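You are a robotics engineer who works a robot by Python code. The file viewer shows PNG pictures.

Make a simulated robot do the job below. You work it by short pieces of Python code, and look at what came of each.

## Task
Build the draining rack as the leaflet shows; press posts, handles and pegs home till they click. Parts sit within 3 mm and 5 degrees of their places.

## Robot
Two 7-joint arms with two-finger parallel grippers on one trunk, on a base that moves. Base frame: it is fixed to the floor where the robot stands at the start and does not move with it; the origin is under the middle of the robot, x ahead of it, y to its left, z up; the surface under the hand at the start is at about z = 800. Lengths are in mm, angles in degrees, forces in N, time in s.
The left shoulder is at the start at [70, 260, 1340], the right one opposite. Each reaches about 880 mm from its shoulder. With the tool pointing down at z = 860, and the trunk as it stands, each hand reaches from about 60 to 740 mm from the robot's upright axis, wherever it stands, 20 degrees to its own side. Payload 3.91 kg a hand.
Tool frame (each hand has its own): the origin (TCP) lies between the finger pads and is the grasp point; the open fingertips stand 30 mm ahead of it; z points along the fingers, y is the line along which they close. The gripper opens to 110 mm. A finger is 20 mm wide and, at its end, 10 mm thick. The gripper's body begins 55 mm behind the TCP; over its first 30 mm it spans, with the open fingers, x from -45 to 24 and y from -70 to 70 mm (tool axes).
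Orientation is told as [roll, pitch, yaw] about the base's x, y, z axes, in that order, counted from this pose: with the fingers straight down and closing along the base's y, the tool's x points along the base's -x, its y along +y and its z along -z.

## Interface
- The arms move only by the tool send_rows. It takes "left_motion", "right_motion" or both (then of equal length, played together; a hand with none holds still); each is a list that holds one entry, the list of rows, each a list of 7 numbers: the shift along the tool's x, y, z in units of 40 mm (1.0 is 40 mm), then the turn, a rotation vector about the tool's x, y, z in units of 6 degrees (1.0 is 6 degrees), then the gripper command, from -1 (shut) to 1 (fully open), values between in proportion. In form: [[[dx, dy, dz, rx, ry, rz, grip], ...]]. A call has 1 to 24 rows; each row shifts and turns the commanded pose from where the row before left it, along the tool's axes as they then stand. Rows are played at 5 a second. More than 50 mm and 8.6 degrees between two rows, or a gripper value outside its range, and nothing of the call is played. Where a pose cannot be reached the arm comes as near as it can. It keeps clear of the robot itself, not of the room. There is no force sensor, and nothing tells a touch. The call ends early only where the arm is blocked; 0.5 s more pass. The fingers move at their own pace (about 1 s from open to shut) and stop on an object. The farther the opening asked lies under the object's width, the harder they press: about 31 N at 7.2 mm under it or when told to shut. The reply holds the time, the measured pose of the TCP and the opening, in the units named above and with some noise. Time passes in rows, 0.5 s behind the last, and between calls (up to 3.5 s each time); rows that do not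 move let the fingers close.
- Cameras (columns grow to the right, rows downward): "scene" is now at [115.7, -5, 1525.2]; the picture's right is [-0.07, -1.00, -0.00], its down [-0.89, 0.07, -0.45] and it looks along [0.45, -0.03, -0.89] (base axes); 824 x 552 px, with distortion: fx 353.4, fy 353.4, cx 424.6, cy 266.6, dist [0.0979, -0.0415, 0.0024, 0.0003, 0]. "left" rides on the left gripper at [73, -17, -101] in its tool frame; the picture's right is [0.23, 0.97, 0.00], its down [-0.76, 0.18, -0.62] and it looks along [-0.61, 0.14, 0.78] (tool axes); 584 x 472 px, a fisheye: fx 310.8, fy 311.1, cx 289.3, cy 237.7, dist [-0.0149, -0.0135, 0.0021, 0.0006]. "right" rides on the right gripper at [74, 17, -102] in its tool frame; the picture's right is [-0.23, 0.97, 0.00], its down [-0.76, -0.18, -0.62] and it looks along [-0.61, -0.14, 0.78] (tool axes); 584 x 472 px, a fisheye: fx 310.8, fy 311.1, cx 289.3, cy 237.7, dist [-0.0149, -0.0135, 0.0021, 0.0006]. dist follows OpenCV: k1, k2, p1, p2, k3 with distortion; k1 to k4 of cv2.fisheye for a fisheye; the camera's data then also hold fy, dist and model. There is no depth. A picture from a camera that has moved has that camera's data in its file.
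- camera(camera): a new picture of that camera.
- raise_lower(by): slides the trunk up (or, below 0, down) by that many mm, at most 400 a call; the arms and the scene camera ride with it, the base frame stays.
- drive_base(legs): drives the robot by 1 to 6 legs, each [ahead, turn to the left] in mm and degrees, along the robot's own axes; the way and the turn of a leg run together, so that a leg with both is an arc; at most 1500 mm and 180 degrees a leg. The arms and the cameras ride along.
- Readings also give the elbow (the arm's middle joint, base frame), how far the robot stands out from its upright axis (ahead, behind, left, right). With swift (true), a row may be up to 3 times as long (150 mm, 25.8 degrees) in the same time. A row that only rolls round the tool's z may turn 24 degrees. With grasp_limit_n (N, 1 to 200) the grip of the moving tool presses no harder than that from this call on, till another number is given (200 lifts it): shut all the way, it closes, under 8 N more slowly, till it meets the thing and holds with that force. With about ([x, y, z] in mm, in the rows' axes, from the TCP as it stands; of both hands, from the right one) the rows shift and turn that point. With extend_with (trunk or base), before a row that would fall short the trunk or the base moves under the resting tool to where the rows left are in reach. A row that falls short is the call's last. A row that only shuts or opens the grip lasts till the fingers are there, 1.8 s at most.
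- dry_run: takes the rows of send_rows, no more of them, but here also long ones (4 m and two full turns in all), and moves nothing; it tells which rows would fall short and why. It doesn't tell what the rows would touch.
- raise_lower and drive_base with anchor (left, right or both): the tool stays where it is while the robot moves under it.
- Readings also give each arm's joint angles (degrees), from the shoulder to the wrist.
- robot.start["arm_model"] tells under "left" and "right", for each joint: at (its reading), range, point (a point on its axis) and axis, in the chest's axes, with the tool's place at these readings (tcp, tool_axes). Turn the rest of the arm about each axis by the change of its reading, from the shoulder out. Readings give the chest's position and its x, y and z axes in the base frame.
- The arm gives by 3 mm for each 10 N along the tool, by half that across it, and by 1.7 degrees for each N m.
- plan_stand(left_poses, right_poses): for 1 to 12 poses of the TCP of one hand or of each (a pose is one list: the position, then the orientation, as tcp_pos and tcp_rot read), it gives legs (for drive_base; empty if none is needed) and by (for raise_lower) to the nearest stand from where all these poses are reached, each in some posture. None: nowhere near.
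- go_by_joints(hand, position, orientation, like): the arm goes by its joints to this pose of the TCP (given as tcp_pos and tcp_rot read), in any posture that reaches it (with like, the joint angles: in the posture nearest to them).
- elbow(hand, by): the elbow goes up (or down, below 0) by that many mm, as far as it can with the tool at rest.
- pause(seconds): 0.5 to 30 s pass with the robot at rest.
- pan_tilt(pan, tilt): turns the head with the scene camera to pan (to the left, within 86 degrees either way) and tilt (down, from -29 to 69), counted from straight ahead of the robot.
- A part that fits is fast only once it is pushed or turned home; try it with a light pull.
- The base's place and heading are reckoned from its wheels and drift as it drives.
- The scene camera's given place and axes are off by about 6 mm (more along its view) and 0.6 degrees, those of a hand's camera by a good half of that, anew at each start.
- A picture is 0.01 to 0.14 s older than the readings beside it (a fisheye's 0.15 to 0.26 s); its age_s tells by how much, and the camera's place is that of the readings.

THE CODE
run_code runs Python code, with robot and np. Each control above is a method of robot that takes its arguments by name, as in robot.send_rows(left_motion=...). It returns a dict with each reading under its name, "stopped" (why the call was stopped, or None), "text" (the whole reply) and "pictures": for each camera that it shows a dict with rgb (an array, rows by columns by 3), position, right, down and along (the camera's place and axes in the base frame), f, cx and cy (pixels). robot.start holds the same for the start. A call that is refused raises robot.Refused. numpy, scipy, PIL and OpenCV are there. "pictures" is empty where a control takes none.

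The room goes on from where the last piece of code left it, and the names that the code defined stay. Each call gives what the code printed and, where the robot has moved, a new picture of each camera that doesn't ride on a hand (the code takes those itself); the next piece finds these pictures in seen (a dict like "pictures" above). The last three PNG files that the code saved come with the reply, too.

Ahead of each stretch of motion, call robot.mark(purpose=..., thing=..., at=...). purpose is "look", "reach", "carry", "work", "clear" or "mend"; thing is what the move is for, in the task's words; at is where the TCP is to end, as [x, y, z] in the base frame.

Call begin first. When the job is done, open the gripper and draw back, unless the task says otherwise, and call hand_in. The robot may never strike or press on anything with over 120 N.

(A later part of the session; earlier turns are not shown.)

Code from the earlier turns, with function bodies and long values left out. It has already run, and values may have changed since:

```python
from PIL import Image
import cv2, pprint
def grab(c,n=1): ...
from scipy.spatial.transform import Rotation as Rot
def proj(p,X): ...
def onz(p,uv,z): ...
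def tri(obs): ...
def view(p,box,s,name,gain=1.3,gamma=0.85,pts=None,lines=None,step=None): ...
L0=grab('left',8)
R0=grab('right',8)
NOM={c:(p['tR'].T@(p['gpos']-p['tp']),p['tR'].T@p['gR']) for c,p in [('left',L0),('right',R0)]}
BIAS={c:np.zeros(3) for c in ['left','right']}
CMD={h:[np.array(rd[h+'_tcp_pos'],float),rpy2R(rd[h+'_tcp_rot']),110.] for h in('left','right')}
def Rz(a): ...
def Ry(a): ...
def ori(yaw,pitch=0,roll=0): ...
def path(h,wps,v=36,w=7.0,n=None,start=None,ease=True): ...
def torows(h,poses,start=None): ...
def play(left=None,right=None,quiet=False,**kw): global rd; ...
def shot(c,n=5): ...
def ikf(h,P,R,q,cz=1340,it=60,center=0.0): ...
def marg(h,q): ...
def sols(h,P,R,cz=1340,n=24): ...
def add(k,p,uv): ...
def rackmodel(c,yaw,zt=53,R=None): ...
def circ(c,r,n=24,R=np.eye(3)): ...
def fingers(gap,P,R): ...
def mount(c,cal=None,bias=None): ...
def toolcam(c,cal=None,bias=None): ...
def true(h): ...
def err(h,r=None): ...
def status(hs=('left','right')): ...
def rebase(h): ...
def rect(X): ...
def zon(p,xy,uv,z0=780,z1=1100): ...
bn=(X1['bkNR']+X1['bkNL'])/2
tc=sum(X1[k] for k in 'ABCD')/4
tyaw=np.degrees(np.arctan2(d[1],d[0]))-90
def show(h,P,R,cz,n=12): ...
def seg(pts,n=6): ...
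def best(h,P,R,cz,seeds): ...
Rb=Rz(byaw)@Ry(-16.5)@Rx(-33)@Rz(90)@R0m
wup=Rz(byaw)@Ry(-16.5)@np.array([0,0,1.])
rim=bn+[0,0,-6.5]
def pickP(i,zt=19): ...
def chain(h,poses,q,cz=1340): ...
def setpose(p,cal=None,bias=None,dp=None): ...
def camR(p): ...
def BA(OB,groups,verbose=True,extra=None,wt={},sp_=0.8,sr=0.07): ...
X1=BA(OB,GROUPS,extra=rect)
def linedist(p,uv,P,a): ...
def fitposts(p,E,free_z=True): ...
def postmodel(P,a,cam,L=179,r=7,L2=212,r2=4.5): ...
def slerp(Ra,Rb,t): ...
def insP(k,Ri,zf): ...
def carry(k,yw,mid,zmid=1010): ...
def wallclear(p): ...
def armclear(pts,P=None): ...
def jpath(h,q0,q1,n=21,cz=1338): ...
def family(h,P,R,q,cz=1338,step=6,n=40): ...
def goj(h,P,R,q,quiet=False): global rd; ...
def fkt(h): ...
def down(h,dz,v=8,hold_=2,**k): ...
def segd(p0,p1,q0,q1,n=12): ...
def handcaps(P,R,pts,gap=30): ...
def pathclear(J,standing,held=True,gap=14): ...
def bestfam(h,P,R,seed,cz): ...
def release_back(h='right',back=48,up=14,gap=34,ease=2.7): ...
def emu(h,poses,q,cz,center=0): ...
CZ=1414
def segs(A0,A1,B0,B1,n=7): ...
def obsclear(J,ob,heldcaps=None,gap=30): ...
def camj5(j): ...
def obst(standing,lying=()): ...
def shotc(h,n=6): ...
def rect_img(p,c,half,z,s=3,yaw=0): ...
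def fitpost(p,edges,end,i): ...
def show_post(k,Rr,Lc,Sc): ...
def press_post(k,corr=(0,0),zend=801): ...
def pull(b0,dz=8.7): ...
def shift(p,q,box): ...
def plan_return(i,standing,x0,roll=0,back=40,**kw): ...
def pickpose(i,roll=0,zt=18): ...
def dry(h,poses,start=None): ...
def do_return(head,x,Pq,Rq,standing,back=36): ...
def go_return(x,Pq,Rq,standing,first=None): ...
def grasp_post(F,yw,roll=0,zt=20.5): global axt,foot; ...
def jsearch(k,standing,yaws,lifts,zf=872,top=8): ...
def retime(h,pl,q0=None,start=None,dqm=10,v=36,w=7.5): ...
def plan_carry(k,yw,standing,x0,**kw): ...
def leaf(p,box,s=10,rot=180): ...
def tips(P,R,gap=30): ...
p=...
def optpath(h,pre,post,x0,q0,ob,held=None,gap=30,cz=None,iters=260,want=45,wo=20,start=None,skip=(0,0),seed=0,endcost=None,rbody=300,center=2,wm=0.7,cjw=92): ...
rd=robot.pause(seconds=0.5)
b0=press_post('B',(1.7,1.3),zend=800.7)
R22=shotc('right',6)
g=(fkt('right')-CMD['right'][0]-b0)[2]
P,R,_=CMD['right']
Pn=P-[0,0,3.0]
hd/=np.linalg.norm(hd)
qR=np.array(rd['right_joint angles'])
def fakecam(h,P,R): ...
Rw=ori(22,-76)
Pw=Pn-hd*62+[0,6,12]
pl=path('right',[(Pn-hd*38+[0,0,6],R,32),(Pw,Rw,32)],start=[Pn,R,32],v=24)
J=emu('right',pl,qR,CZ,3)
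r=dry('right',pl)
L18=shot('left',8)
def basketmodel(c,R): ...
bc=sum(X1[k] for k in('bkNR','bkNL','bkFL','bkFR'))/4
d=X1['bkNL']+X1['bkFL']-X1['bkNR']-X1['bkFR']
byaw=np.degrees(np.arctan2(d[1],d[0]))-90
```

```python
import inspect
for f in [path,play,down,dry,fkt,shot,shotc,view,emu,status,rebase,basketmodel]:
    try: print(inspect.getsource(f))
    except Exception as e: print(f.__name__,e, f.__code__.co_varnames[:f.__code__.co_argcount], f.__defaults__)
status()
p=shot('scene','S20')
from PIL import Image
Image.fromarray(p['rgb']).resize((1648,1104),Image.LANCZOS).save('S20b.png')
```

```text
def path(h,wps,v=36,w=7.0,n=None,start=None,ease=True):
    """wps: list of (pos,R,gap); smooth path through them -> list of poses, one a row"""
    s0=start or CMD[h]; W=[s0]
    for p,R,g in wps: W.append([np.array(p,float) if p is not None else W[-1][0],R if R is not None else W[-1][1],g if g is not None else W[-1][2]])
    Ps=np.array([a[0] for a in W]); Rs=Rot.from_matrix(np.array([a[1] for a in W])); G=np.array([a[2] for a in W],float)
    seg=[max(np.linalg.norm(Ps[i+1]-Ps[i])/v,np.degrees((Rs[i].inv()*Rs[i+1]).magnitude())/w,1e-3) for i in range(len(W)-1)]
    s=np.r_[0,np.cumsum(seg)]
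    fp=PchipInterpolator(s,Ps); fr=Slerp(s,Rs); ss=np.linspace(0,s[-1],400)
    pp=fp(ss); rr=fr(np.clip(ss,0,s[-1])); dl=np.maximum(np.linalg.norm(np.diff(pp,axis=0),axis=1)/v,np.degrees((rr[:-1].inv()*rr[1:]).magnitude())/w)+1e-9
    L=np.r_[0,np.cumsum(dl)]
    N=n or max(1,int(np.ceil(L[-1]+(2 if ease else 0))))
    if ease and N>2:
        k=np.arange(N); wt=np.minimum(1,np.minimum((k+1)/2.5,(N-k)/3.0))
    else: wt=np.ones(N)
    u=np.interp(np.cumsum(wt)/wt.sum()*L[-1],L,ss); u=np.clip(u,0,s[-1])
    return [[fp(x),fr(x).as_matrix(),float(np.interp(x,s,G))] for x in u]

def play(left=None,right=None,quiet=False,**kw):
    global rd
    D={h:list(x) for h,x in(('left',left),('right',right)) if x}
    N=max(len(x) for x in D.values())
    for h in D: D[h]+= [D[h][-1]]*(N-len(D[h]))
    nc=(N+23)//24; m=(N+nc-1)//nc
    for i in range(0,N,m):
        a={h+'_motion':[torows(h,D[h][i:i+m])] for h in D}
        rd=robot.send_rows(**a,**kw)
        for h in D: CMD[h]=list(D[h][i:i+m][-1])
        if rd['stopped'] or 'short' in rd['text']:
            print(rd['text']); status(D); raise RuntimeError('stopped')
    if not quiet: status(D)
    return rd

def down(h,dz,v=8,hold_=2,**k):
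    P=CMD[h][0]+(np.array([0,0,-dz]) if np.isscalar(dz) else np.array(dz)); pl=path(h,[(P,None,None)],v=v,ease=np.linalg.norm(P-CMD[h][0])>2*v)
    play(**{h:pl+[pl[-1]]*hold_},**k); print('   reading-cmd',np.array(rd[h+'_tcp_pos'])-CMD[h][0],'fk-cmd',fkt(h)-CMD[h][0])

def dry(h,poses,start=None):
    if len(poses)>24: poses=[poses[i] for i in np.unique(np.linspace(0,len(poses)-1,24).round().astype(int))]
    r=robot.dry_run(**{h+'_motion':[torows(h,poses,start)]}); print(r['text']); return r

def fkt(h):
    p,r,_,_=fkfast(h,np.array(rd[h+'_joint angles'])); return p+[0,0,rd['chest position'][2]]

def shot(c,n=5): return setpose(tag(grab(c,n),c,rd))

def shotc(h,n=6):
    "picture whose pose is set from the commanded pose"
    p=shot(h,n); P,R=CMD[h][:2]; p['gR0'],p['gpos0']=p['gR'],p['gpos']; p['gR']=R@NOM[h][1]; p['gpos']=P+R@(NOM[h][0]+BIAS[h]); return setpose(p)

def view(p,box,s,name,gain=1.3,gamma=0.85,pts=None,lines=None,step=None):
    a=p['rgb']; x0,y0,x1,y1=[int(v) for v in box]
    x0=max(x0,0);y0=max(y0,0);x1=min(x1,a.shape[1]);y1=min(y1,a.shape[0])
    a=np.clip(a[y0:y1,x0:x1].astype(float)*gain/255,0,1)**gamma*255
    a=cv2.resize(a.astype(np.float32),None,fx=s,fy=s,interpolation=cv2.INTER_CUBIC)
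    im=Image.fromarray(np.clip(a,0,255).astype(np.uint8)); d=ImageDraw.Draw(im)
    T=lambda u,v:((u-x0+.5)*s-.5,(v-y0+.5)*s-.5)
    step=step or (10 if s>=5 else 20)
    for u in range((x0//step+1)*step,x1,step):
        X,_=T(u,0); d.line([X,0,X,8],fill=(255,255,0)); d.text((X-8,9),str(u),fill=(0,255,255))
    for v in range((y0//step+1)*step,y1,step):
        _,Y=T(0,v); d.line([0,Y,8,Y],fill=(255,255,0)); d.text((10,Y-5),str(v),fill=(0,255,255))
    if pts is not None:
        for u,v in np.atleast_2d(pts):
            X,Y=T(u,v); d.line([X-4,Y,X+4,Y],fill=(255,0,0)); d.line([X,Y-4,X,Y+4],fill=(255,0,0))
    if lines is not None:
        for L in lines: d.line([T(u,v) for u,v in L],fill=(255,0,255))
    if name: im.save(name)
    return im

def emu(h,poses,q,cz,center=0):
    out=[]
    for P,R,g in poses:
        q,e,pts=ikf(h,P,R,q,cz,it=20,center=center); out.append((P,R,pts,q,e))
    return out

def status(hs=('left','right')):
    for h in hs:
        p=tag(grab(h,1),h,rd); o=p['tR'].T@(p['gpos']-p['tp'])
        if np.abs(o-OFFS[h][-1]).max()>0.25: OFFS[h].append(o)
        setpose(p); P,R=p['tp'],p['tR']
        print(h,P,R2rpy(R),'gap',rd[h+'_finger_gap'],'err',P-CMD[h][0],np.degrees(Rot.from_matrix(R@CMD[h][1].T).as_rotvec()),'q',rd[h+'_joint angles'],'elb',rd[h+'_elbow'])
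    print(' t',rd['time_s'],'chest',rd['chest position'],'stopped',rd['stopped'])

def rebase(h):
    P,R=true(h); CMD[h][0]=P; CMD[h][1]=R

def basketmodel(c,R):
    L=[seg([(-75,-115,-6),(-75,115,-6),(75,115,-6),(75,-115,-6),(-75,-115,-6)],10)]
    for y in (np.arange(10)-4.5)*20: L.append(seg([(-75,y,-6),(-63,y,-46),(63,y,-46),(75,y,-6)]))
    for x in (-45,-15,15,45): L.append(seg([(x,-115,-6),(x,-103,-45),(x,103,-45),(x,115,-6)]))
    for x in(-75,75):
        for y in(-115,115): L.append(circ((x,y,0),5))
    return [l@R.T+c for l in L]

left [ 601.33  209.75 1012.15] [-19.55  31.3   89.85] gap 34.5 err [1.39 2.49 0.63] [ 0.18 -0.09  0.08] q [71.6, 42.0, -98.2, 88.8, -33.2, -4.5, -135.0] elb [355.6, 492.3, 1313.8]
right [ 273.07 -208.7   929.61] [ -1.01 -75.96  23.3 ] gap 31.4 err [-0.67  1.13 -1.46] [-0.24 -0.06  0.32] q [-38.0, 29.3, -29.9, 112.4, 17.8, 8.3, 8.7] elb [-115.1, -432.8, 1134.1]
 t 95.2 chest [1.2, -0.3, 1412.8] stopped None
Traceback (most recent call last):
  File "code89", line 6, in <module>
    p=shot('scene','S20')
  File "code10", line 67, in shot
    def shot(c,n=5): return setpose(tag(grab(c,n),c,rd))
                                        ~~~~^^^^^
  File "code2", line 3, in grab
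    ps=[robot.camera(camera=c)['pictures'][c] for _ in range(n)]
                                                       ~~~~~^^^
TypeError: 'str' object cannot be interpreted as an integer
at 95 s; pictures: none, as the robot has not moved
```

```python
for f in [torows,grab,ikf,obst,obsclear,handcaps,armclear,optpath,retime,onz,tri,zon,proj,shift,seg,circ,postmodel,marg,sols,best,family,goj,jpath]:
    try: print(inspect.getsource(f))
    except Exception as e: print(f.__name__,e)
S20=shot('scene',6)
Image.fromarray(S20['rgb']).resize((1648,1104),Image.LANCZOS).save('S20b.png')
L20=shotc('left',6)
view(L20,(0,0,584,472),2,'L20.png',lines=[proj(L20,l) for l in basketmodel(bc,Rz(byaw))])
```

```text
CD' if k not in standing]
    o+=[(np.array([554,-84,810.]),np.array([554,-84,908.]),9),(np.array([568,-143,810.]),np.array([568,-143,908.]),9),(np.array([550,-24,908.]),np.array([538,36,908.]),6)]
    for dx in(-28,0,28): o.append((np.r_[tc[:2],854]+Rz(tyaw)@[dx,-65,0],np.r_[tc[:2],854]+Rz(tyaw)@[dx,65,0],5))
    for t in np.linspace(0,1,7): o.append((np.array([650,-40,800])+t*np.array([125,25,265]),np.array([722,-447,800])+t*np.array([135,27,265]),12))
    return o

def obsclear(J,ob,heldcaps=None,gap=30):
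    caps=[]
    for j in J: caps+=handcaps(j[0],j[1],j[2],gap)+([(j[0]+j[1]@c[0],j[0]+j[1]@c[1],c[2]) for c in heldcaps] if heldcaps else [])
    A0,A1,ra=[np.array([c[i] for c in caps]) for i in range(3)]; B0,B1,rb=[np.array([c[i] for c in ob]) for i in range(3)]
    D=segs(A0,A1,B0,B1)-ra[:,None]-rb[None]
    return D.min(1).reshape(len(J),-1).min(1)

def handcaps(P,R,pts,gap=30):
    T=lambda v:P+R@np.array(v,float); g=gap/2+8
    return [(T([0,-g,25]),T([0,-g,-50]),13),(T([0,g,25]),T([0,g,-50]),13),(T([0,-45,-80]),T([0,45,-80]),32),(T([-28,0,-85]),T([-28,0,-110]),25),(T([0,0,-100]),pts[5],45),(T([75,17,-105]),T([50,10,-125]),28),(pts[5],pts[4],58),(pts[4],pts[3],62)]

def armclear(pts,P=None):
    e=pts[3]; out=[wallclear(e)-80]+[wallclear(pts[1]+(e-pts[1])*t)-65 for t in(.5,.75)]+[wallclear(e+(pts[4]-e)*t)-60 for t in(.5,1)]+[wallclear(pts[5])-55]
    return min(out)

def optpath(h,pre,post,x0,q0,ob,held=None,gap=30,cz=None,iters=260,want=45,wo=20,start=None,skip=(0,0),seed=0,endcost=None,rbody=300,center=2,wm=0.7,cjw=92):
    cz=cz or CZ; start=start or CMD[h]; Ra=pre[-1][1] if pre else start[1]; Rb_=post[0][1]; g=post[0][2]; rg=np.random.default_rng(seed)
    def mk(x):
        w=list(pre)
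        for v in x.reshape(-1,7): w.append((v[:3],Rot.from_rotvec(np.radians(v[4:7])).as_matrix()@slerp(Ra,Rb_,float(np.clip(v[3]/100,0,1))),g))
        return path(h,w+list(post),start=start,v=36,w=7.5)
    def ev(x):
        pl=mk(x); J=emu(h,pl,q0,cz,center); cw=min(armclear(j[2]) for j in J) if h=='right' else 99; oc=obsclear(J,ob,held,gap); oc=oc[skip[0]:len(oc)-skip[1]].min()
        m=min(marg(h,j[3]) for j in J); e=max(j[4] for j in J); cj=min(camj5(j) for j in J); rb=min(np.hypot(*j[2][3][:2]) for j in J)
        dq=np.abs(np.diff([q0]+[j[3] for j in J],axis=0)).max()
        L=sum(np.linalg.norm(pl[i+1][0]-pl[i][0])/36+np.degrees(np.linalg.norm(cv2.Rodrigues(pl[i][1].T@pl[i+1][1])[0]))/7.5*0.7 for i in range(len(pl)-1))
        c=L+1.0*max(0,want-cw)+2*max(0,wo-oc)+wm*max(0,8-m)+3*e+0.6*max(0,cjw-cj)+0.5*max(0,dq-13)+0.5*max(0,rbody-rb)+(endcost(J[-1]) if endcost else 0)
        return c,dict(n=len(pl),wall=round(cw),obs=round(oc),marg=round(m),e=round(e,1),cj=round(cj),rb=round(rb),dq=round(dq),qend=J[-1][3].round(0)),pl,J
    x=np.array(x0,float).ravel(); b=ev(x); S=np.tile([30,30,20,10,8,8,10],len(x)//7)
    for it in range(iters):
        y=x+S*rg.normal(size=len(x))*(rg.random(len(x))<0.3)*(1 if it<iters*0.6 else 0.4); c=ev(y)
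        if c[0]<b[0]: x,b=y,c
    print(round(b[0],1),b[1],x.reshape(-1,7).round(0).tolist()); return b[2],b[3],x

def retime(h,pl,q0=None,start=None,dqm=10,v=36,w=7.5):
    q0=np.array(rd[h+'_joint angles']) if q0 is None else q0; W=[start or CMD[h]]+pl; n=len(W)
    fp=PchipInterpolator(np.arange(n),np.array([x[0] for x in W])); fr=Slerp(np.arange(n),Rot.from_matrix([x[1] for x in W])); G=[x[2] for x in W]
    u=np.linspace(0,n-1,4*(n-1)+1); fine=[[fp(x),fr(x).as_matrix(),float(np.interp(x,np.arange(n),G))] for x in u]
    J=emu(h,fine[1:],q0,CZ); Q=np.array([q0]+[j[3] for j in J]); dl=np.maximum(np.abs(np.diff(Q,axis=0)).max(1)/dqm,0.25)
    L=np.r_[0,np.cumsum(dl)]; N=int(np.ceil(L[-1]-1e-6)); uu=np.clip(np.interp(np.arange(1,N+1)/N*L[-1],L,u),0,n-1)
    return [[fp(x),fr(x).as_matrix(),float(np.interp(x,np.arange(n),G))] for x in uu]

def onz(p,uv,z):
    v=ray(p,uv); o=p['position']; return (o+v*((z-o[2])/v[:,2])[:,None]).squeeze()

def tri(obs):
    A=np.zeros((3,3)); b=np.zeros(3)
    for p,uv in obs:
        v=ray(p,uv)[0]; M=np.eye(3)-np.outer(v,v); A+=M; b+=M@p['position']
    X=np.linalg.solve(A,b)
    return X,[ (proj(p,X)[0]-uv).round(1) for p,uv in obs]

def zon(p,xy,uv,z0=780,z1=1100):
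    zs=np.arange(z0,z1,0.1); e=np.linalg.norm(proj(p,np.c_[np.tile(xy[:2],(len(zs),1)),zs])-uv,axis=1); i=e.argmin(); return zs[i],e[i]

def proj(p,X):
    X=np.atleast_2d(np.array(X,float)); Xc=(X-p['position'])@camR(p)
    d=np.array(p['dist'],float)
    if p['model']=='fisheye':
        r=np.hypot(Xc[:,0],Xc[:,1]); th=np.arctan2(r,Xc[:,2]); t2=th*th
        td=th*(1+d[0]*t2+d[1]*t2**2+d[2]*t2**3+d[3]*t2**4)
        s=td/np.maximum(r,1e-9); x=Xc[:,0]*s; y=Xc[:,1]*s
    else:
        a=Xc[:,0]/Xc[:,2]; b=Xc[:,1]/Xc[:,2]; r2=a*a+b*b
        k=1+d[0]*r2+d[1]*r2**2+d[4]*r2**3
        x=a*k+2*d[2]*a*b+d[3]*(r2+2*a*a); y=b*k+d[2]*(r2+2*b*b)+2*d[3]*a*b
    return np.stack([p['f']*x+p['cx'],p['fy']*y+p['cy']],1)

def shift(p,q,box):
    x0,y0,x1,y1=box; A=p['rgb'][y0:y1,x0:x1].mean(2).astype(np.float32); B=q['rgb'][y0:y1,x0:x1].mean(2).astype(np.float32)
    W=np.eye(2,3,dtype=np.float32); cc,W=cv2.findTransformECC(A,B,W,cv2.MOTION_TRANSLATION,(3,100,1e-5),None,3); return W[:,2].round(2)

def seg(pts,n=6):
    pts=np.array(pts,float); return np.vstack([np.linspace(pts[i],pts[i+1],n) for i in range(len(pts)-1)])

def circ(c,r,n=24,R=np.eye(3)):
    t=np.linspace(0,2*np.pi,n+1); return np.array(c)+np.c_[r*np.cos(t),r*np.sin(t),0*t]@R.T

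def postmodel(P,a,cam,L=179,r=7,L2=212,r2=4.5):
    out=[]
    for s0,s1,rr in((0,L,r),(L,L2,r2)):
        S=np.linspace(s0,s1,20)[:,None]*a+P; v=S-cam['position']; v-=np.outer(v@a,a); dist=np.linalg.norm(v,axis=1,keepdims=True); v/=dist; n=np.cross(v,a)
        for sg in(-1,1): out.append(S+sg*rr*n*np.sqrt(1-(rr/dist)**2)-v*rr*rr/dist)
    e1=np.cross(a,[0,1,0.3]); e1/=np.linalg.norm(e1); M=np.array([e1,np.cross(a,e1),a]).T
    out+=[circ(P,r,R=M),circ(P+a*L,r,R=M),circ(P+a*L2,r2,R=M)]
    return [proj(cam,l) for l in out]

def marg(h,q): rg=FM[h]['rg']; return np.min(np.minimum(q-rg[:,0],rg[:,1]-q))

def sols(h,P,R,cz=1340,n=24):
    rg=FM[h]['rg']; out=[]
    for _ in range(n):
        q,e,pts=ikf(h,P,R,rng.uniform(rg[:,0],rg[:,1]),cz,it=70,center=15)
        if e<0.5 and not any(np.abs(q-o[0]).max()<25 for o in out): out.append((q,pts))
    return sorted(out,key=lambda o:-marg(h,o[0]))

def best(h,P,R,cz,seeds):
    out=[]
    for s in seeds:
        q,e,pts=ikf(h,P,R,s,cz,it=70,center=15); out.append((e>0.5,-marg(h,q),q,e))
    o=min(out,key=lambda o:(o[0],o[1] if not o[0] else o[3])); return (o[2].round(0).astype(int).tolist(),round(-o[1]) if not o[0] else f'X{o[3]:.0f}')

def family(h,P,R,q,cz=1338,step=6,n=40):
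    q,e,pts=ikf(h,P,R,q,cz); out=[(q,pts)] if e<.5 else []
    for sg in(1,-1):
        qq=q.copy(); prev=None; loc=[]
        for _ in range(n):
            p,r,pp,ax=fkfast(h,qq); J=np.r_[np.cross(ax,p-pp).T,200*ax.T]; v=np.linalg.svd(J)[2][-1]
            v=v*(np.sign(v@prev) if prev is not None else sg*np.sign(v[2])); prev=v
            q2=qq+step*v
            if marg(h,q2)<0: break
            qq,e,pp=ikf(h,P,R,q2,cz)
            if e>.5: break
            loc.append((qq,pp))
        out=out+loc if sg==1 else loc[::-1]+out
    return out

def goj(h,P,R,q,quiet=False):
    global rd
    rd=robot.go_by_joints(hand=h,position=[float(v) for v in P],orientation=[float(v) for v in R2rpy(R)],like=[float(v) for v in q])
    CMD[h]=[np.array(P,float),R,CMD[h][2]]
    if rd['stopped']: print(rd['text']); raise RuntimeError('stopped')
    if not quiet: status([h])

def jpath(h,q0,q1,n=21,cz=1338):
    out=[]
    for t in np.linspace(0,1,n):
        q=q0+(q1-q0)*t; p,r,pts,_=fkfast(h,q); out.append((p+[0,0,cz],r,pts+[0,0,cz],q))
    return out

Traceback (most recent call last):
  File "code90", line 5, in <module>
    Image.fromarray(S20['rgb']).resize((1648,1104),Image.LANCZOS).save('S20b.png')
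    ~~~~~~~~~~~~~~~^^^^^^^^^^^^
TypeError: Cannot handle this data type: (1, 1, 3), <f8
at 95 s; pictures: none, as the robot has not moved
```

```python
view(S20,(180,60,640,420),3.5,'S20b.png')
L20=shotc('left',6)
view(L20,(0,0,584,472),2,'L20.png',lines=[proj(L20,l) for l in basketmodel(bc,Rz(byaw))])
import glob; print(sorted(glob.glob('*.png')))
```

```text
['L20.png', 'S20b.png', 'a.png', 'b.png', 'c.png', 'left.png', 'right.png', 'scene.png']
at 95 s; pictures: S20b.png, L20.png
```

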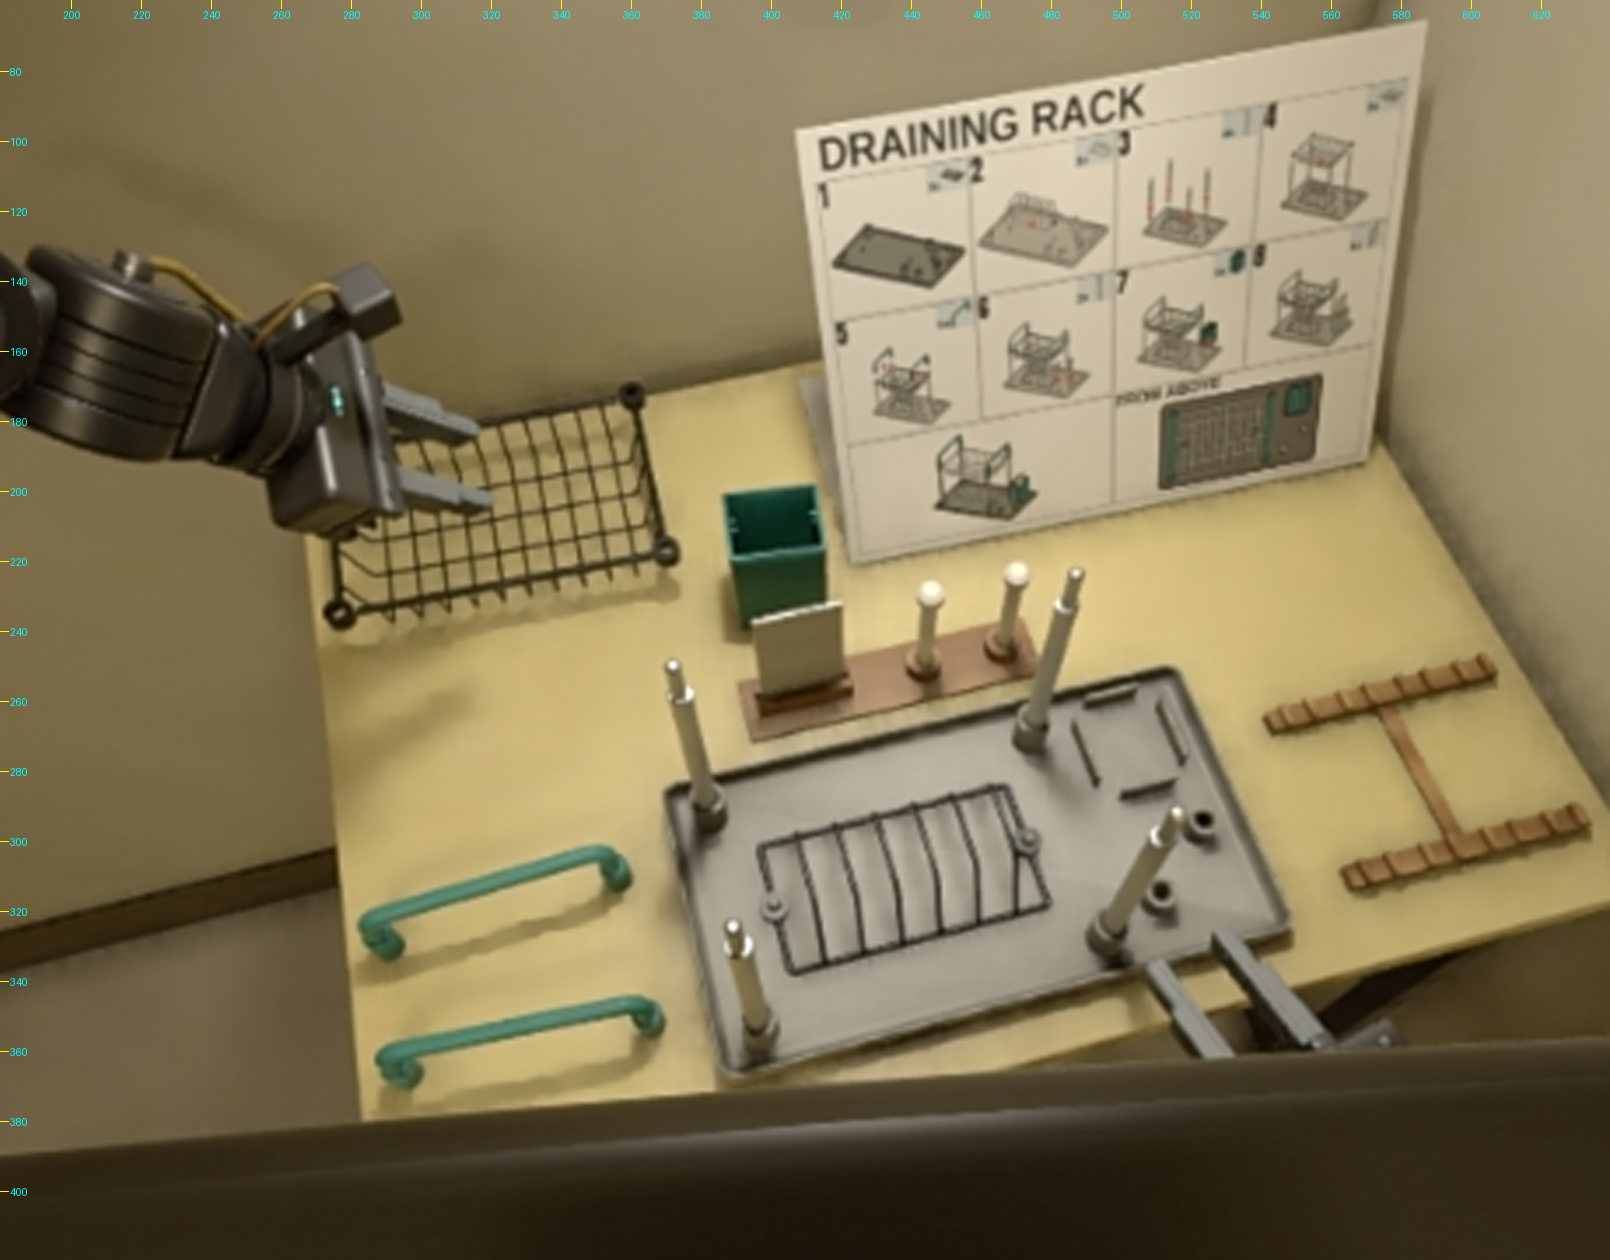

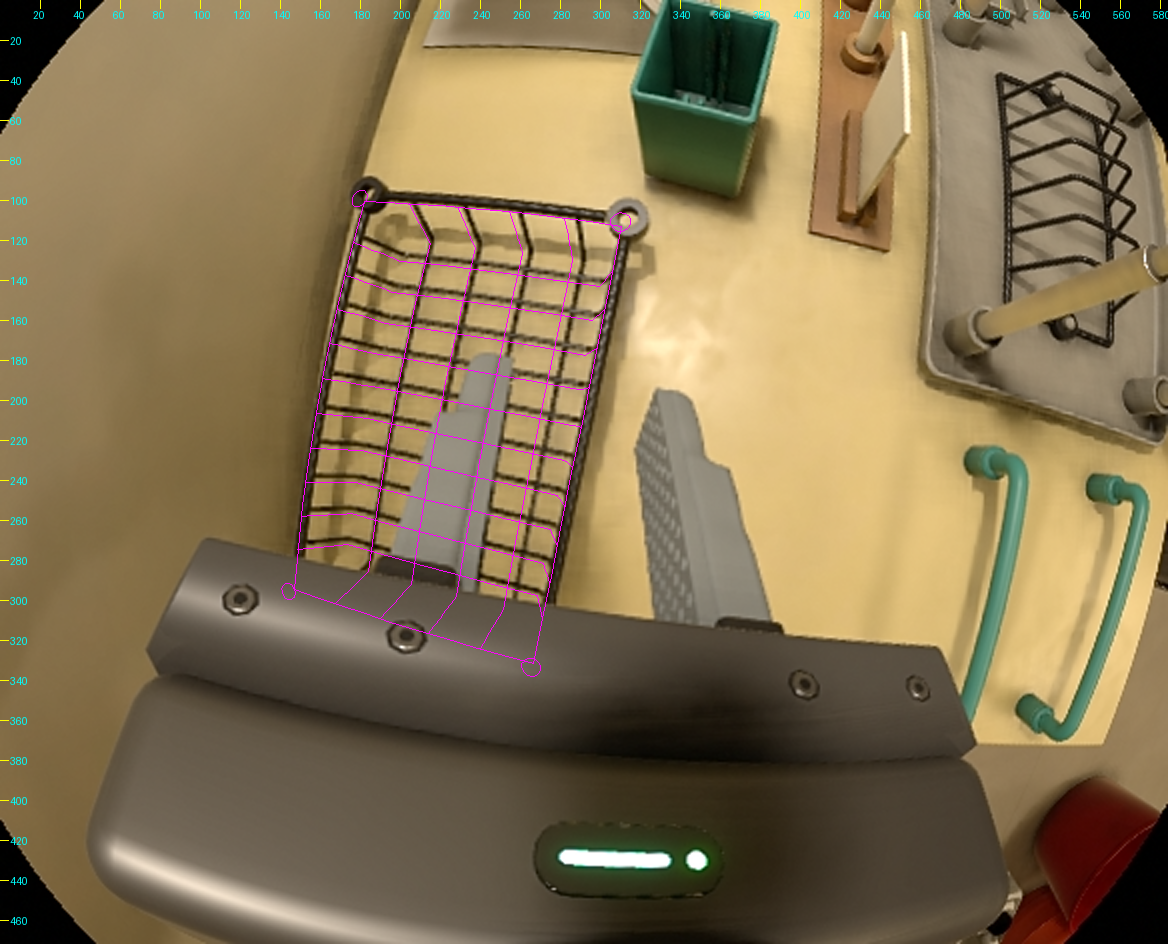

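```python
print(bn,rim,wup,bc,byaw,tc,tyaw)
ql=np.array(rd['left_joint angles'])
G=np.r_[bn[:2],839.7]-np.array([1.0,1.8,0.0])
print(G,CMD['left'][0],(CMD['left'][0]-G)/np.linalg.norm(CMD['left'][0]-G))
# lowest finger points at the grasp
for gap in(34,22):
    c=np.array([[sx*10,sy*(gap/2+t),30] for sx in(-1,1) for sy in(-1,1) for t in(0,10)])@Rb.T+G
    print(gap,c[:,2].min())
pl=path('left',[(G+wup*45,Rb,22),(G,Rb,22)],v=30)
J=emu('left',pl,ql,CZ)
for j in J: print(j[0].round(1),j[3].round(0),round(j[4],1),round(marg('left',j[3])))
qg=J[-1][3]
Pp=np.r_[tc[:2],0]+Rz(tyaw)@[-75,0,0]; Pp[2]=991
Rp=Rz(tyaw-byaw)@Ry(-3)@Rb
pl2=path('left',[(G+[0,0,40],Rb,0),(G+[-10,-5,150],Rb,0),(G+[-70,-40,240],Rb,0),(Pp+[60,60,100],Rp,0),(Pp+[0,0,75],Rp,0),(Pp,Rp,0)],start=[G,Rb,0])
J=emu('left',pl2,qg,CZ)
for j in J: print(j[0].round(1),j[3].round(0),round(j[4],1),round(marg('left',j[3])),j[2][3].round(0))
dry('left',pl+pl2)
```

```text
[627.88 212.33 846.14] [627.88 212.33 839.64] [-0.28 -0.05  0.96] [701.4  225.45 845.88] 10.013870212735824 [399.2 -55.2 836.2] 11.284272515565362
[626.88 210.53 839.7 ] [ 599.94  207.26 1011.52] [-0.15 -0.02  0.99]
34 802.6854623934987
22 804.3895544617222
[ 600.1  207.3 1000.3] [  70.   41.  -98.   87.  -32.   -4. -136.] 0.0 36
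[601.2 207.3 977.7] [  68.   40.  -99.   84.  -30.   -3. -138.] 0.0 34
[604.  207.5 949.7] [  66.   38. -100.   79.  -27.   -2. -140.] 0.0 32
[607.8 207.7 921.8] [  63.   35. -100.   73.  -25.    0. -142.] 0.0 30
[612.4 208.1 894. ] [  61.   33. -101.   67.  -22.    3. -144.] 0.0 28
[618.2 208.8 866.4] [  58.   29. -102.   59.  -20.    7. -146.] 0.0 26
[623.9 209.9 848.6] [  57.   26. -102.   52.  -19.   11. -147.] 0.0 25
[626.9 210.5 839.7] [  56.   24. -102.   48.  -19.   13. -148.] 0.0 24
[626.9 210.5 853.3] [  57.   26. -102.   52.  -20.   11. -147.] 0.0 25 [ 364.  401. 1219.]
[626.9 210.5 880.4] [  60.   29. -101.   59.  -22.    7. -146.] 0.0 26 [ 365.  420. 1237.]
[625.7 210.  914.3] [  63.   33. -101.   67.  -25.    4. -144.] 0.0 28 [ 366.  439. 1258.]
[622.8 208.5 948. ] [  66.   36. -100.   74.  -28.    1. -141.] 0.0 31 [ 365.  456. 1278.]
[618.2 206.2 981.6] [  69.   38.  -99.   80.  -31.   -1. -138.] 0.0 34 [ 364.  470. 1297.]
[ 609.6  201.7 1013.9] [  72.   40.  -98.   87.  -34.   -4. -135.] 0.0 37 [ 362.  482. 1314.]
[ 594.7  193.7 1043.2] [  74.   42.  -97.   94.  -37.   -7. -131.] 0.0 41 [ 358.  492. 1329.]
[ 575.2  182.4 1068.4] [  76.   44.  -96.  101.  -39.  -10. -126.] 0.0 43 [ 356.  499. 1341.]
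[ 549.7  165.2 1080.8] [  77.   44.  -96.  108.  -41.  -15. -121.] 0.0 36 [ 355.  501. 1345.]
[ 524.4  142.8 1084.1] [  77.   43.  -96.  113.  -42.  -21. -117.] 0.0 31 [ 360.  494. 1342.]
[ 500.8  118.6 1086.4] [  76.   40.  -96.  118.  -43.  -26. -112.] 0.0 26 [ 369.  482. 1338.]
[ 478.    93.5 1088.1] [  76.   37.  -97.  122.  -45.  -32. -106.] 0.0 22 [ 381.  463. 1334.]
[ 455.7   68.  1089.4] [  76.   33.  -98.  125.  -48.  -38. -100.] 0.0 19 [ 395.  438. 1331.]
[ 433.4   42.5 1090.2] [ 77.  27. -99. 127. -51. -43. -92.] 0.0 17 [ 410.  406. 1330.]
[ 410.9   17.1 1090.8] [  78.   21. -101.  129.  -56.  -48.  -82.] 0.0 15 [ 425.  365. 1332.]
[ 387.8   -7.7 1091. ] [  79.   13. -104.  131.  -61.  -52.  -70.] 0.0 13 [ 438.  316. 1338.]
[ 364.   -31.7 1088.1] [  81.    5. -107.  131.  -67.  -54.  -58.] 0.0 13 [ 443.  261. 1346.]
[ 340.7  -55.  1080.4] [  81.   -4. -110.  130.  -72.  -56.  -46.] 0.0 12 [ 440.  206. 1348.]
[ 325.6  -69.9 1058.8] [  78.   -7. -112.  127.  -72.  -59.  -45.] 0.0 12 [ 431.  184. 1326.]
[ 325.6  -69.9 1024.9] [  71.   -2. -113.  122.  -61.  -63.  -63.] 0.0 21 [ 423.  216. 1282.]
[ 325.6  -69.9 1002.3] [  68.    1. -114.  120.  -50.  -65.  -77.] 0.0 24 [ 415.  237. 1259.]
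[325.6 -69.9 991. ] [  67.    2. -116.  118.  -43.  -65.  -84.] 0.0 25 [ 413.  244. 1252.]
every row is in reach
at 95 s; pictures: scene
```

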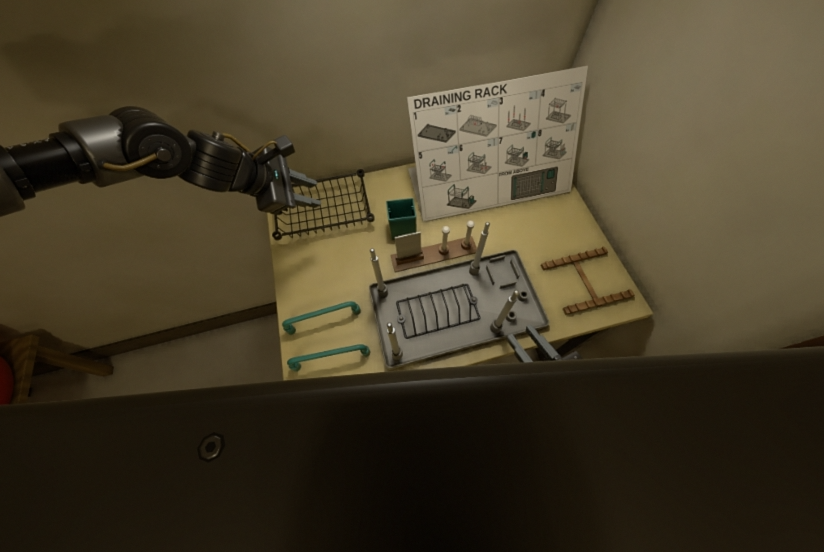

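```python
robot.mark(purpose='reach',thing='basket',at=G.round(1).tolist())
pl=path('left',[(G+wup*50,Rb,24),(G,Rb,22)],v=28)
play(left=pl+[pl[-1]])
print('fk-cmd',fkt('left')-CMD['left'][0])
L21=shotc('left',6)
view(L21,(0,0,584,472),2,'L21.png',lines=[proj(L21,l) for l in basketmodel(bc,Rz(byaw))])
```

```text
left [628.92 214.87 839.94] [-19.26  31.45  89.84] gap 22.8 err [2.03 4.35 0.24] [ 0.03  0.16 -0.08] q [56.2, 24.7, -102.2, 48.0, -19.0, 13.0, -148.2] elb [361.9, 392.1, 1210.4]
 t 97.6 chest [0.9, 0.1, 1412.8] stopped None
fk-cmd [-0.25  3.49 -0.73]
at 98 s; pictures: scene, L21.png
```

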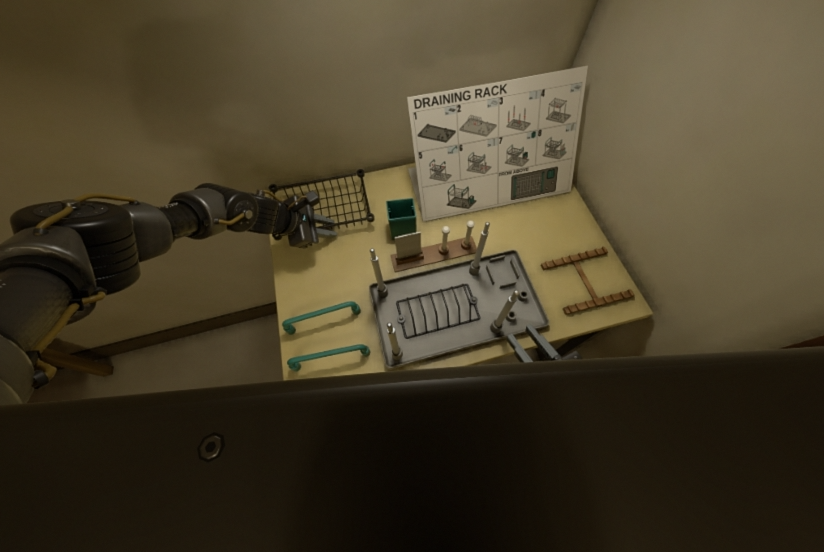

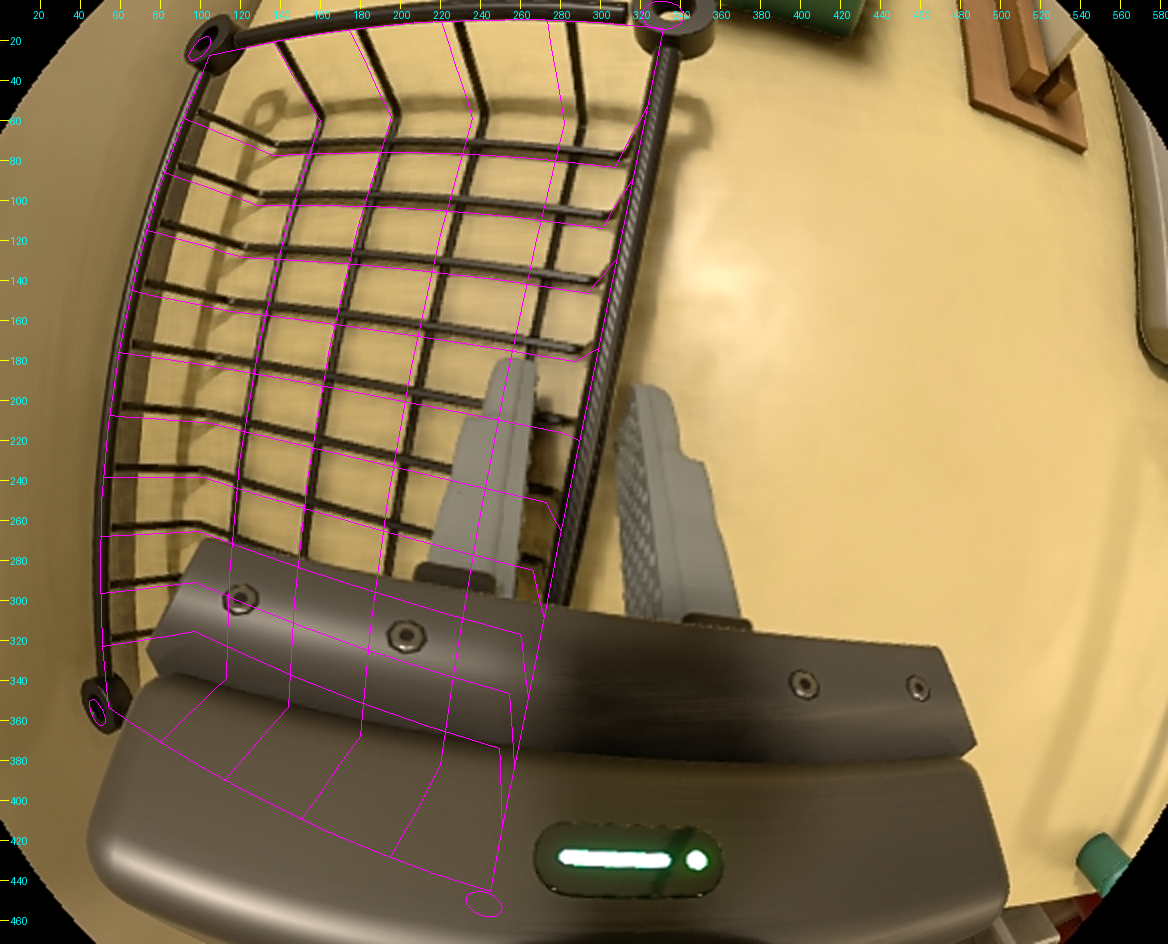

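```python
from scipy.optimize import least_squares
from scipy.ndimage import map_coordinates, gaussian_filter
BP=dict(ys=20.,xs=30.,fz=-46.,fx=63.,fy=103.,rz=-6.)
def bwires(b):
    W=[]
    rz,fz,fx,fy=b['rz'],b['fz'],b['fx'],b['fy']
    for s in(-1,1):
        W.append(((75*s,-100,rz),(75*s,100,rz),2.6,24)); W.append(((-60,115*s,rz),(60,115*s,rz),2.6,14))
    for y in (np.arange(10)-4.5)*b['ys']:
        W.append(((-fx+4,y,fz),(fx-4,y,fz),1.3,12))
        for s in(-1,1): a=np.array((75*s,y,rz)); c=np.array((fx*s,y,fz)); W.append((a+.25*(c-a),a+.85*(c-a),1.3,4))
    for x in np.array([-1.5,-.5,.5,1.5])*b['xs']:
        W.append(((x,-fy+3,fz+b.get('dz',0)),(x,fy-3,fz+b.get('dz',0)),1.3,21))
        for s in(-1,1): a=np.array((x,115*s,rz)); c=np.array((x,fy*s,fz+b.get('dz',0))); W.append((a+.25*(c-a),a+.85*(c-a),1.3,4))
    P=[];D=[];r=[]
    for a,c,rr,n in W:
        a=np.array(a,float);c=np.array(c,float); P.append(np.linspace(a,c,n)); D.append(np.tile((c-a)/np.linalg.norm(c-a),(n,1))); r+=[rr]*n
    return np.vstack(P),np.vstack(D),np.array(r)
def findw(p,c,R,b,mask,S=5,thr=18):
    P,D,r=bwires(b); X=P@R.T+c; uv=proj(p,X); t=proj(p,X+D@R.T)-uv; t/=np.linalg.norm(t,axis=1,keepdims=True); n=np.c_[-t[:,1],t[:,0]]
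    g=p['rgb'].mean(2); H,Wd=g.shape; w=r*p['f']/np.linalg.norm(X-p['position'],axis=1); out=[]
    for i in range(len(P)):
        u,v=uv[i]
        if not(4<u<Wd-5 and 4<v<H-5) or not mask[int(v),int(u)]: continue
        s=np.arange(-S-w[i]-3,S+w[i]+3.01,0.25); pr=np.mean([map_coordinates(g,(uv[i]+k*t[i]+s[:,None]*n[i])[:,::-1].T,order=1,mode='nearest') for k in(-1,0,1)],0)
        gr=np.gradient(gaussian_filter(pr,1.5))*4; m=int(round(max(w[i],0.9)*4)); cs=np.where(np.abs(s)<=S)[0]
        sc=np.minimum(-gr[cs-m],gr[cs+m]); k=sc.argmax()
        if sc[k]<thr*0.3 or k in(0,len(cs)-1): continue
        k=cs[k]; a=k-m+np.arange(-4,5); bb=k+m+np.arange(-4,5); wa=np.maximum(-gr[a],0)**2; wb=np.maximum(gr[bb],0)**2
        out.append((i,uv[i]+n[i]*((s[a]*wa).sum()/wa.sum()+(s[bb]*wb).sum()/wb.sum())/2,n[i]))
    return np.array([o[0] for o in out]),np.array([o[1] for o in out]),np.array([o[2] for o in out])
def fitb(p,c,R,b,mask,free=(),Ss=(6,3,2),pr=True,thr=18):
    b=dict(b)
    for S in Ss:
        I,U,N=findw(p,c,R,b,mask,S,thr)
        def un(x):
            bb=dict(b); bb.update({k:b.get(k,0)+x[6+i] for i,k in enumerate(free)}); return c+x[:3],Rot.from_rotvec(np.radians(x[3:6])).as_matrix()@R,bb
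        def res(x):
            cc,RR,bb=un(x); return ((proj(p,bwires(bb)[0][I]@RR.T+cc)-U)*N).sum(1)
        s=least_squares(res,np.zeros(6+len(free)),loss='cauchy',f_scale=0.5); c,R,b=un(s.x)
    if pr: print('n',len(I),'med res',np.median(np.abs(s.fun)).round(2),'c',c.round(2),'rpy',Rot.from_matrix(R).as_euler('xyz',degrees=True).round(2),{k:round(b[k],2) for k in free})
    return c,R,b,U
def bmodel(c,R,b):
    rz,fz,fx,fy=b['rz'],b['fz'],b['fx'],b['fy']; dz=b.get('dz',0)
    L=[seg([(-75,-115,rz),(-75,115,rz),(75,115,rz),(75,-115,rz),(-75,-115,rz)],20)]
    for y in (np.arange(10)-4.5)*b['ys']: L.append(seg([(-75,y,rz),(-fx,y,fz),(fx,y,fz),(75,y,rz)],10))
    for x in np.array([-1.5,-.5,.5,1.5])*b['xs']: L.append(seg([(x,-115,rz),(x,-fy,fz+dz),(x,fy,fz+dz),(x,115,rz)],14))
    for x in(-75,75):
        for y in(-115,115): L+=[circ((x,y,0),5),circ((x,y,0),11)]
    return [l@R.T+c for l in L]
mk=np.ones((472,584),np.uint8)
cv2.fillPoly(mk,[np.array([(98,262),(205,272),(240,172),(275,172),(272,292),(302,296),(302,185),(345,185),(385,305),(584,315),(584,472),(40,472),(40,400),(66,345),(66,320)])],0)
c1,R1,BP1,U=fitb(L21,bc+[-2,-4,0],Rz(byaw),BP,mk,free=('xs','ys','fz','fx','fy','dz'))
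view(L21,(0,0,400,400),3,'L21.png',lines=[proj(L21,l) for l in bmodel(c1,R1,BP1)],pts=U)
Pc,Rc=CMD['left'][:2]
print('near rim mid in tool',Rc.T@(c1+R1@[-75,0,-6]-Pc),'rim dir',Rc.T@R1[:,1])
```

```text
n 199 med res 0.08 c [700.1  221.63 847.04] rpy [ 0.08 -0.2   9.92] {'xs': np.float64(31.98), 'ys': np.float64(19.9), 'fz': np.float64(-44.46), 'fx': np.float64(63.15), 'fy': np.float64(102.1), 'dz': np.float64(-3.57)}
near rim mid in tool [ 2.1   0.61 -0.2 ] rim dir [-0.84 -0.01 -0.54]
at 98 s; pictures: L21.png
```

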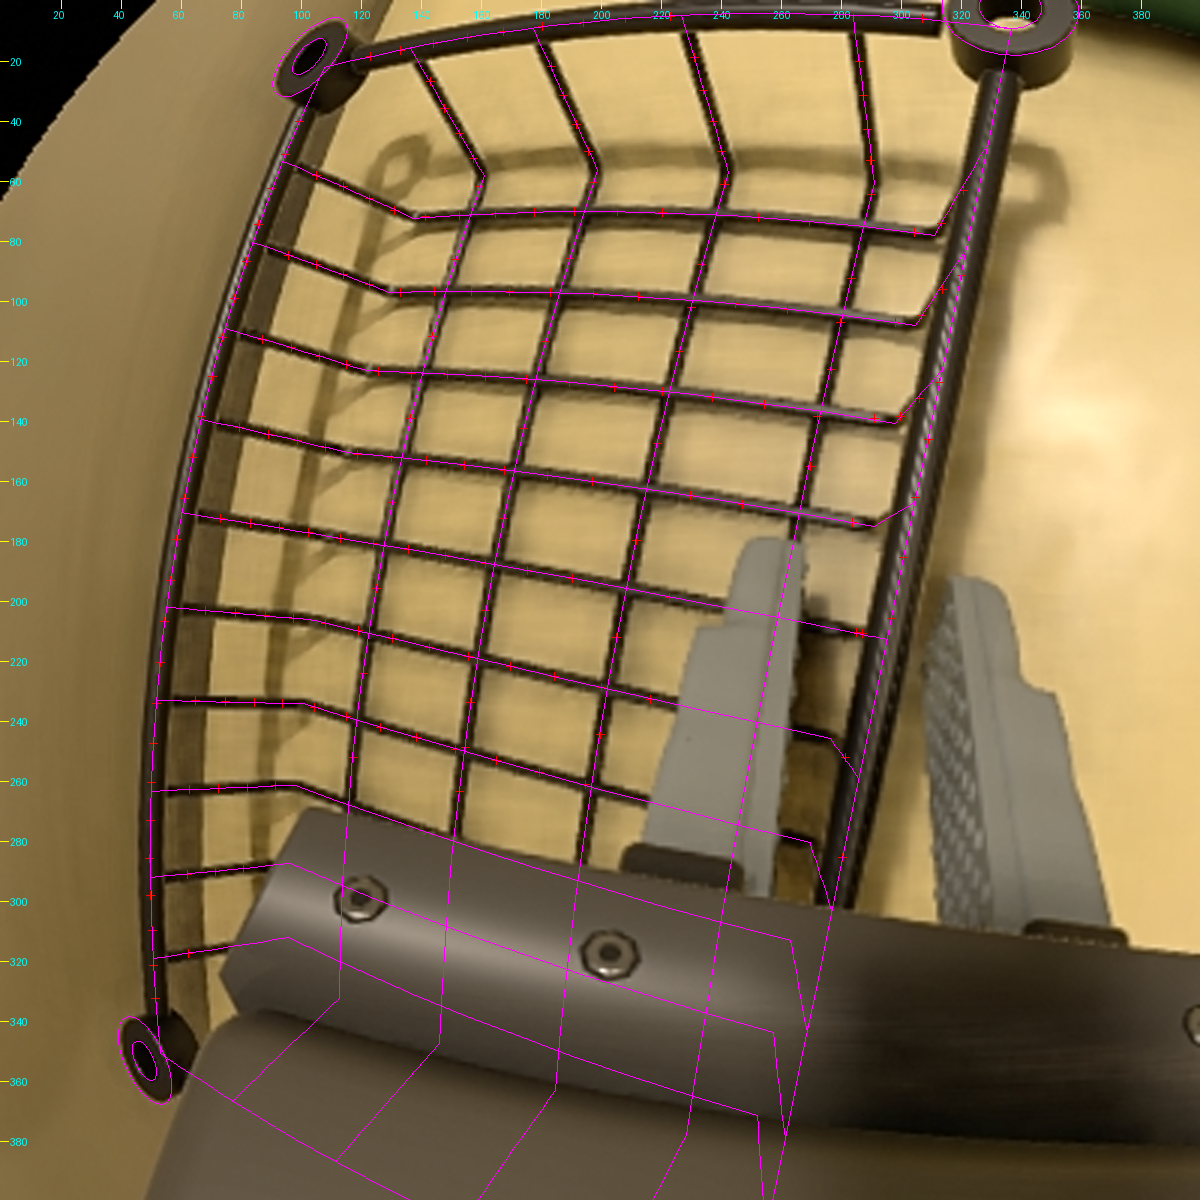

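```python
Pc=CMD['left'][0].copy()
play(left=[[Pc,Rb,0]],grasp_limit_n=200)
L22=shotc('left',4); c2,R2,_,U=fitb(L22,c1,R1,BP1,mk)
robot.mark(purpose='carry',thing='basket',at=[325.6,-69.9,991])
pl=path('left',[(Pc+[0,0,70],Rb,0)],v=20)
play(left=pl+[pl[-1]])
L23=shotc('left',6)
view(L23,(0,0,584,472),2,'L23.png',lines=[proj(L23,l) for l in bmodel(c2+[0,0,70],R2,BP1)])
```

```text
left [629.11 214.85 839.85] [-19.26  31.41  89.77] gap 6.1 err [2.23 4.32 0.15] [ 0.07  0.17 -0.16] q [56.2, 24.6, -102.2, 47.9, -19.0, 13.1, -148.3] elb [363.9, 391.2, 1208.3]
 t 98.4 chest [1.1, -0.1, 1412.8] stopped None
n 192 med res 0.08 c [700.38 221.46 847.11] rpy [ 0.01 -0.17  9.94] {}
left [628.11 214.8  910.06] [-19.33  31.46  89.94] gap 6.1 err [1.23 4.27 0.36] [0.02 0.11 0.05] q [62.8, 32.6, -100.6, 66.0, -24.4, 4.9, -143.9] elb [367.0, 437.8, 1255.0]
 t 100.1 chest [1.4, 0.2, 1412.8] stopped None
at 100 s; pictures: scene, L23.png
```

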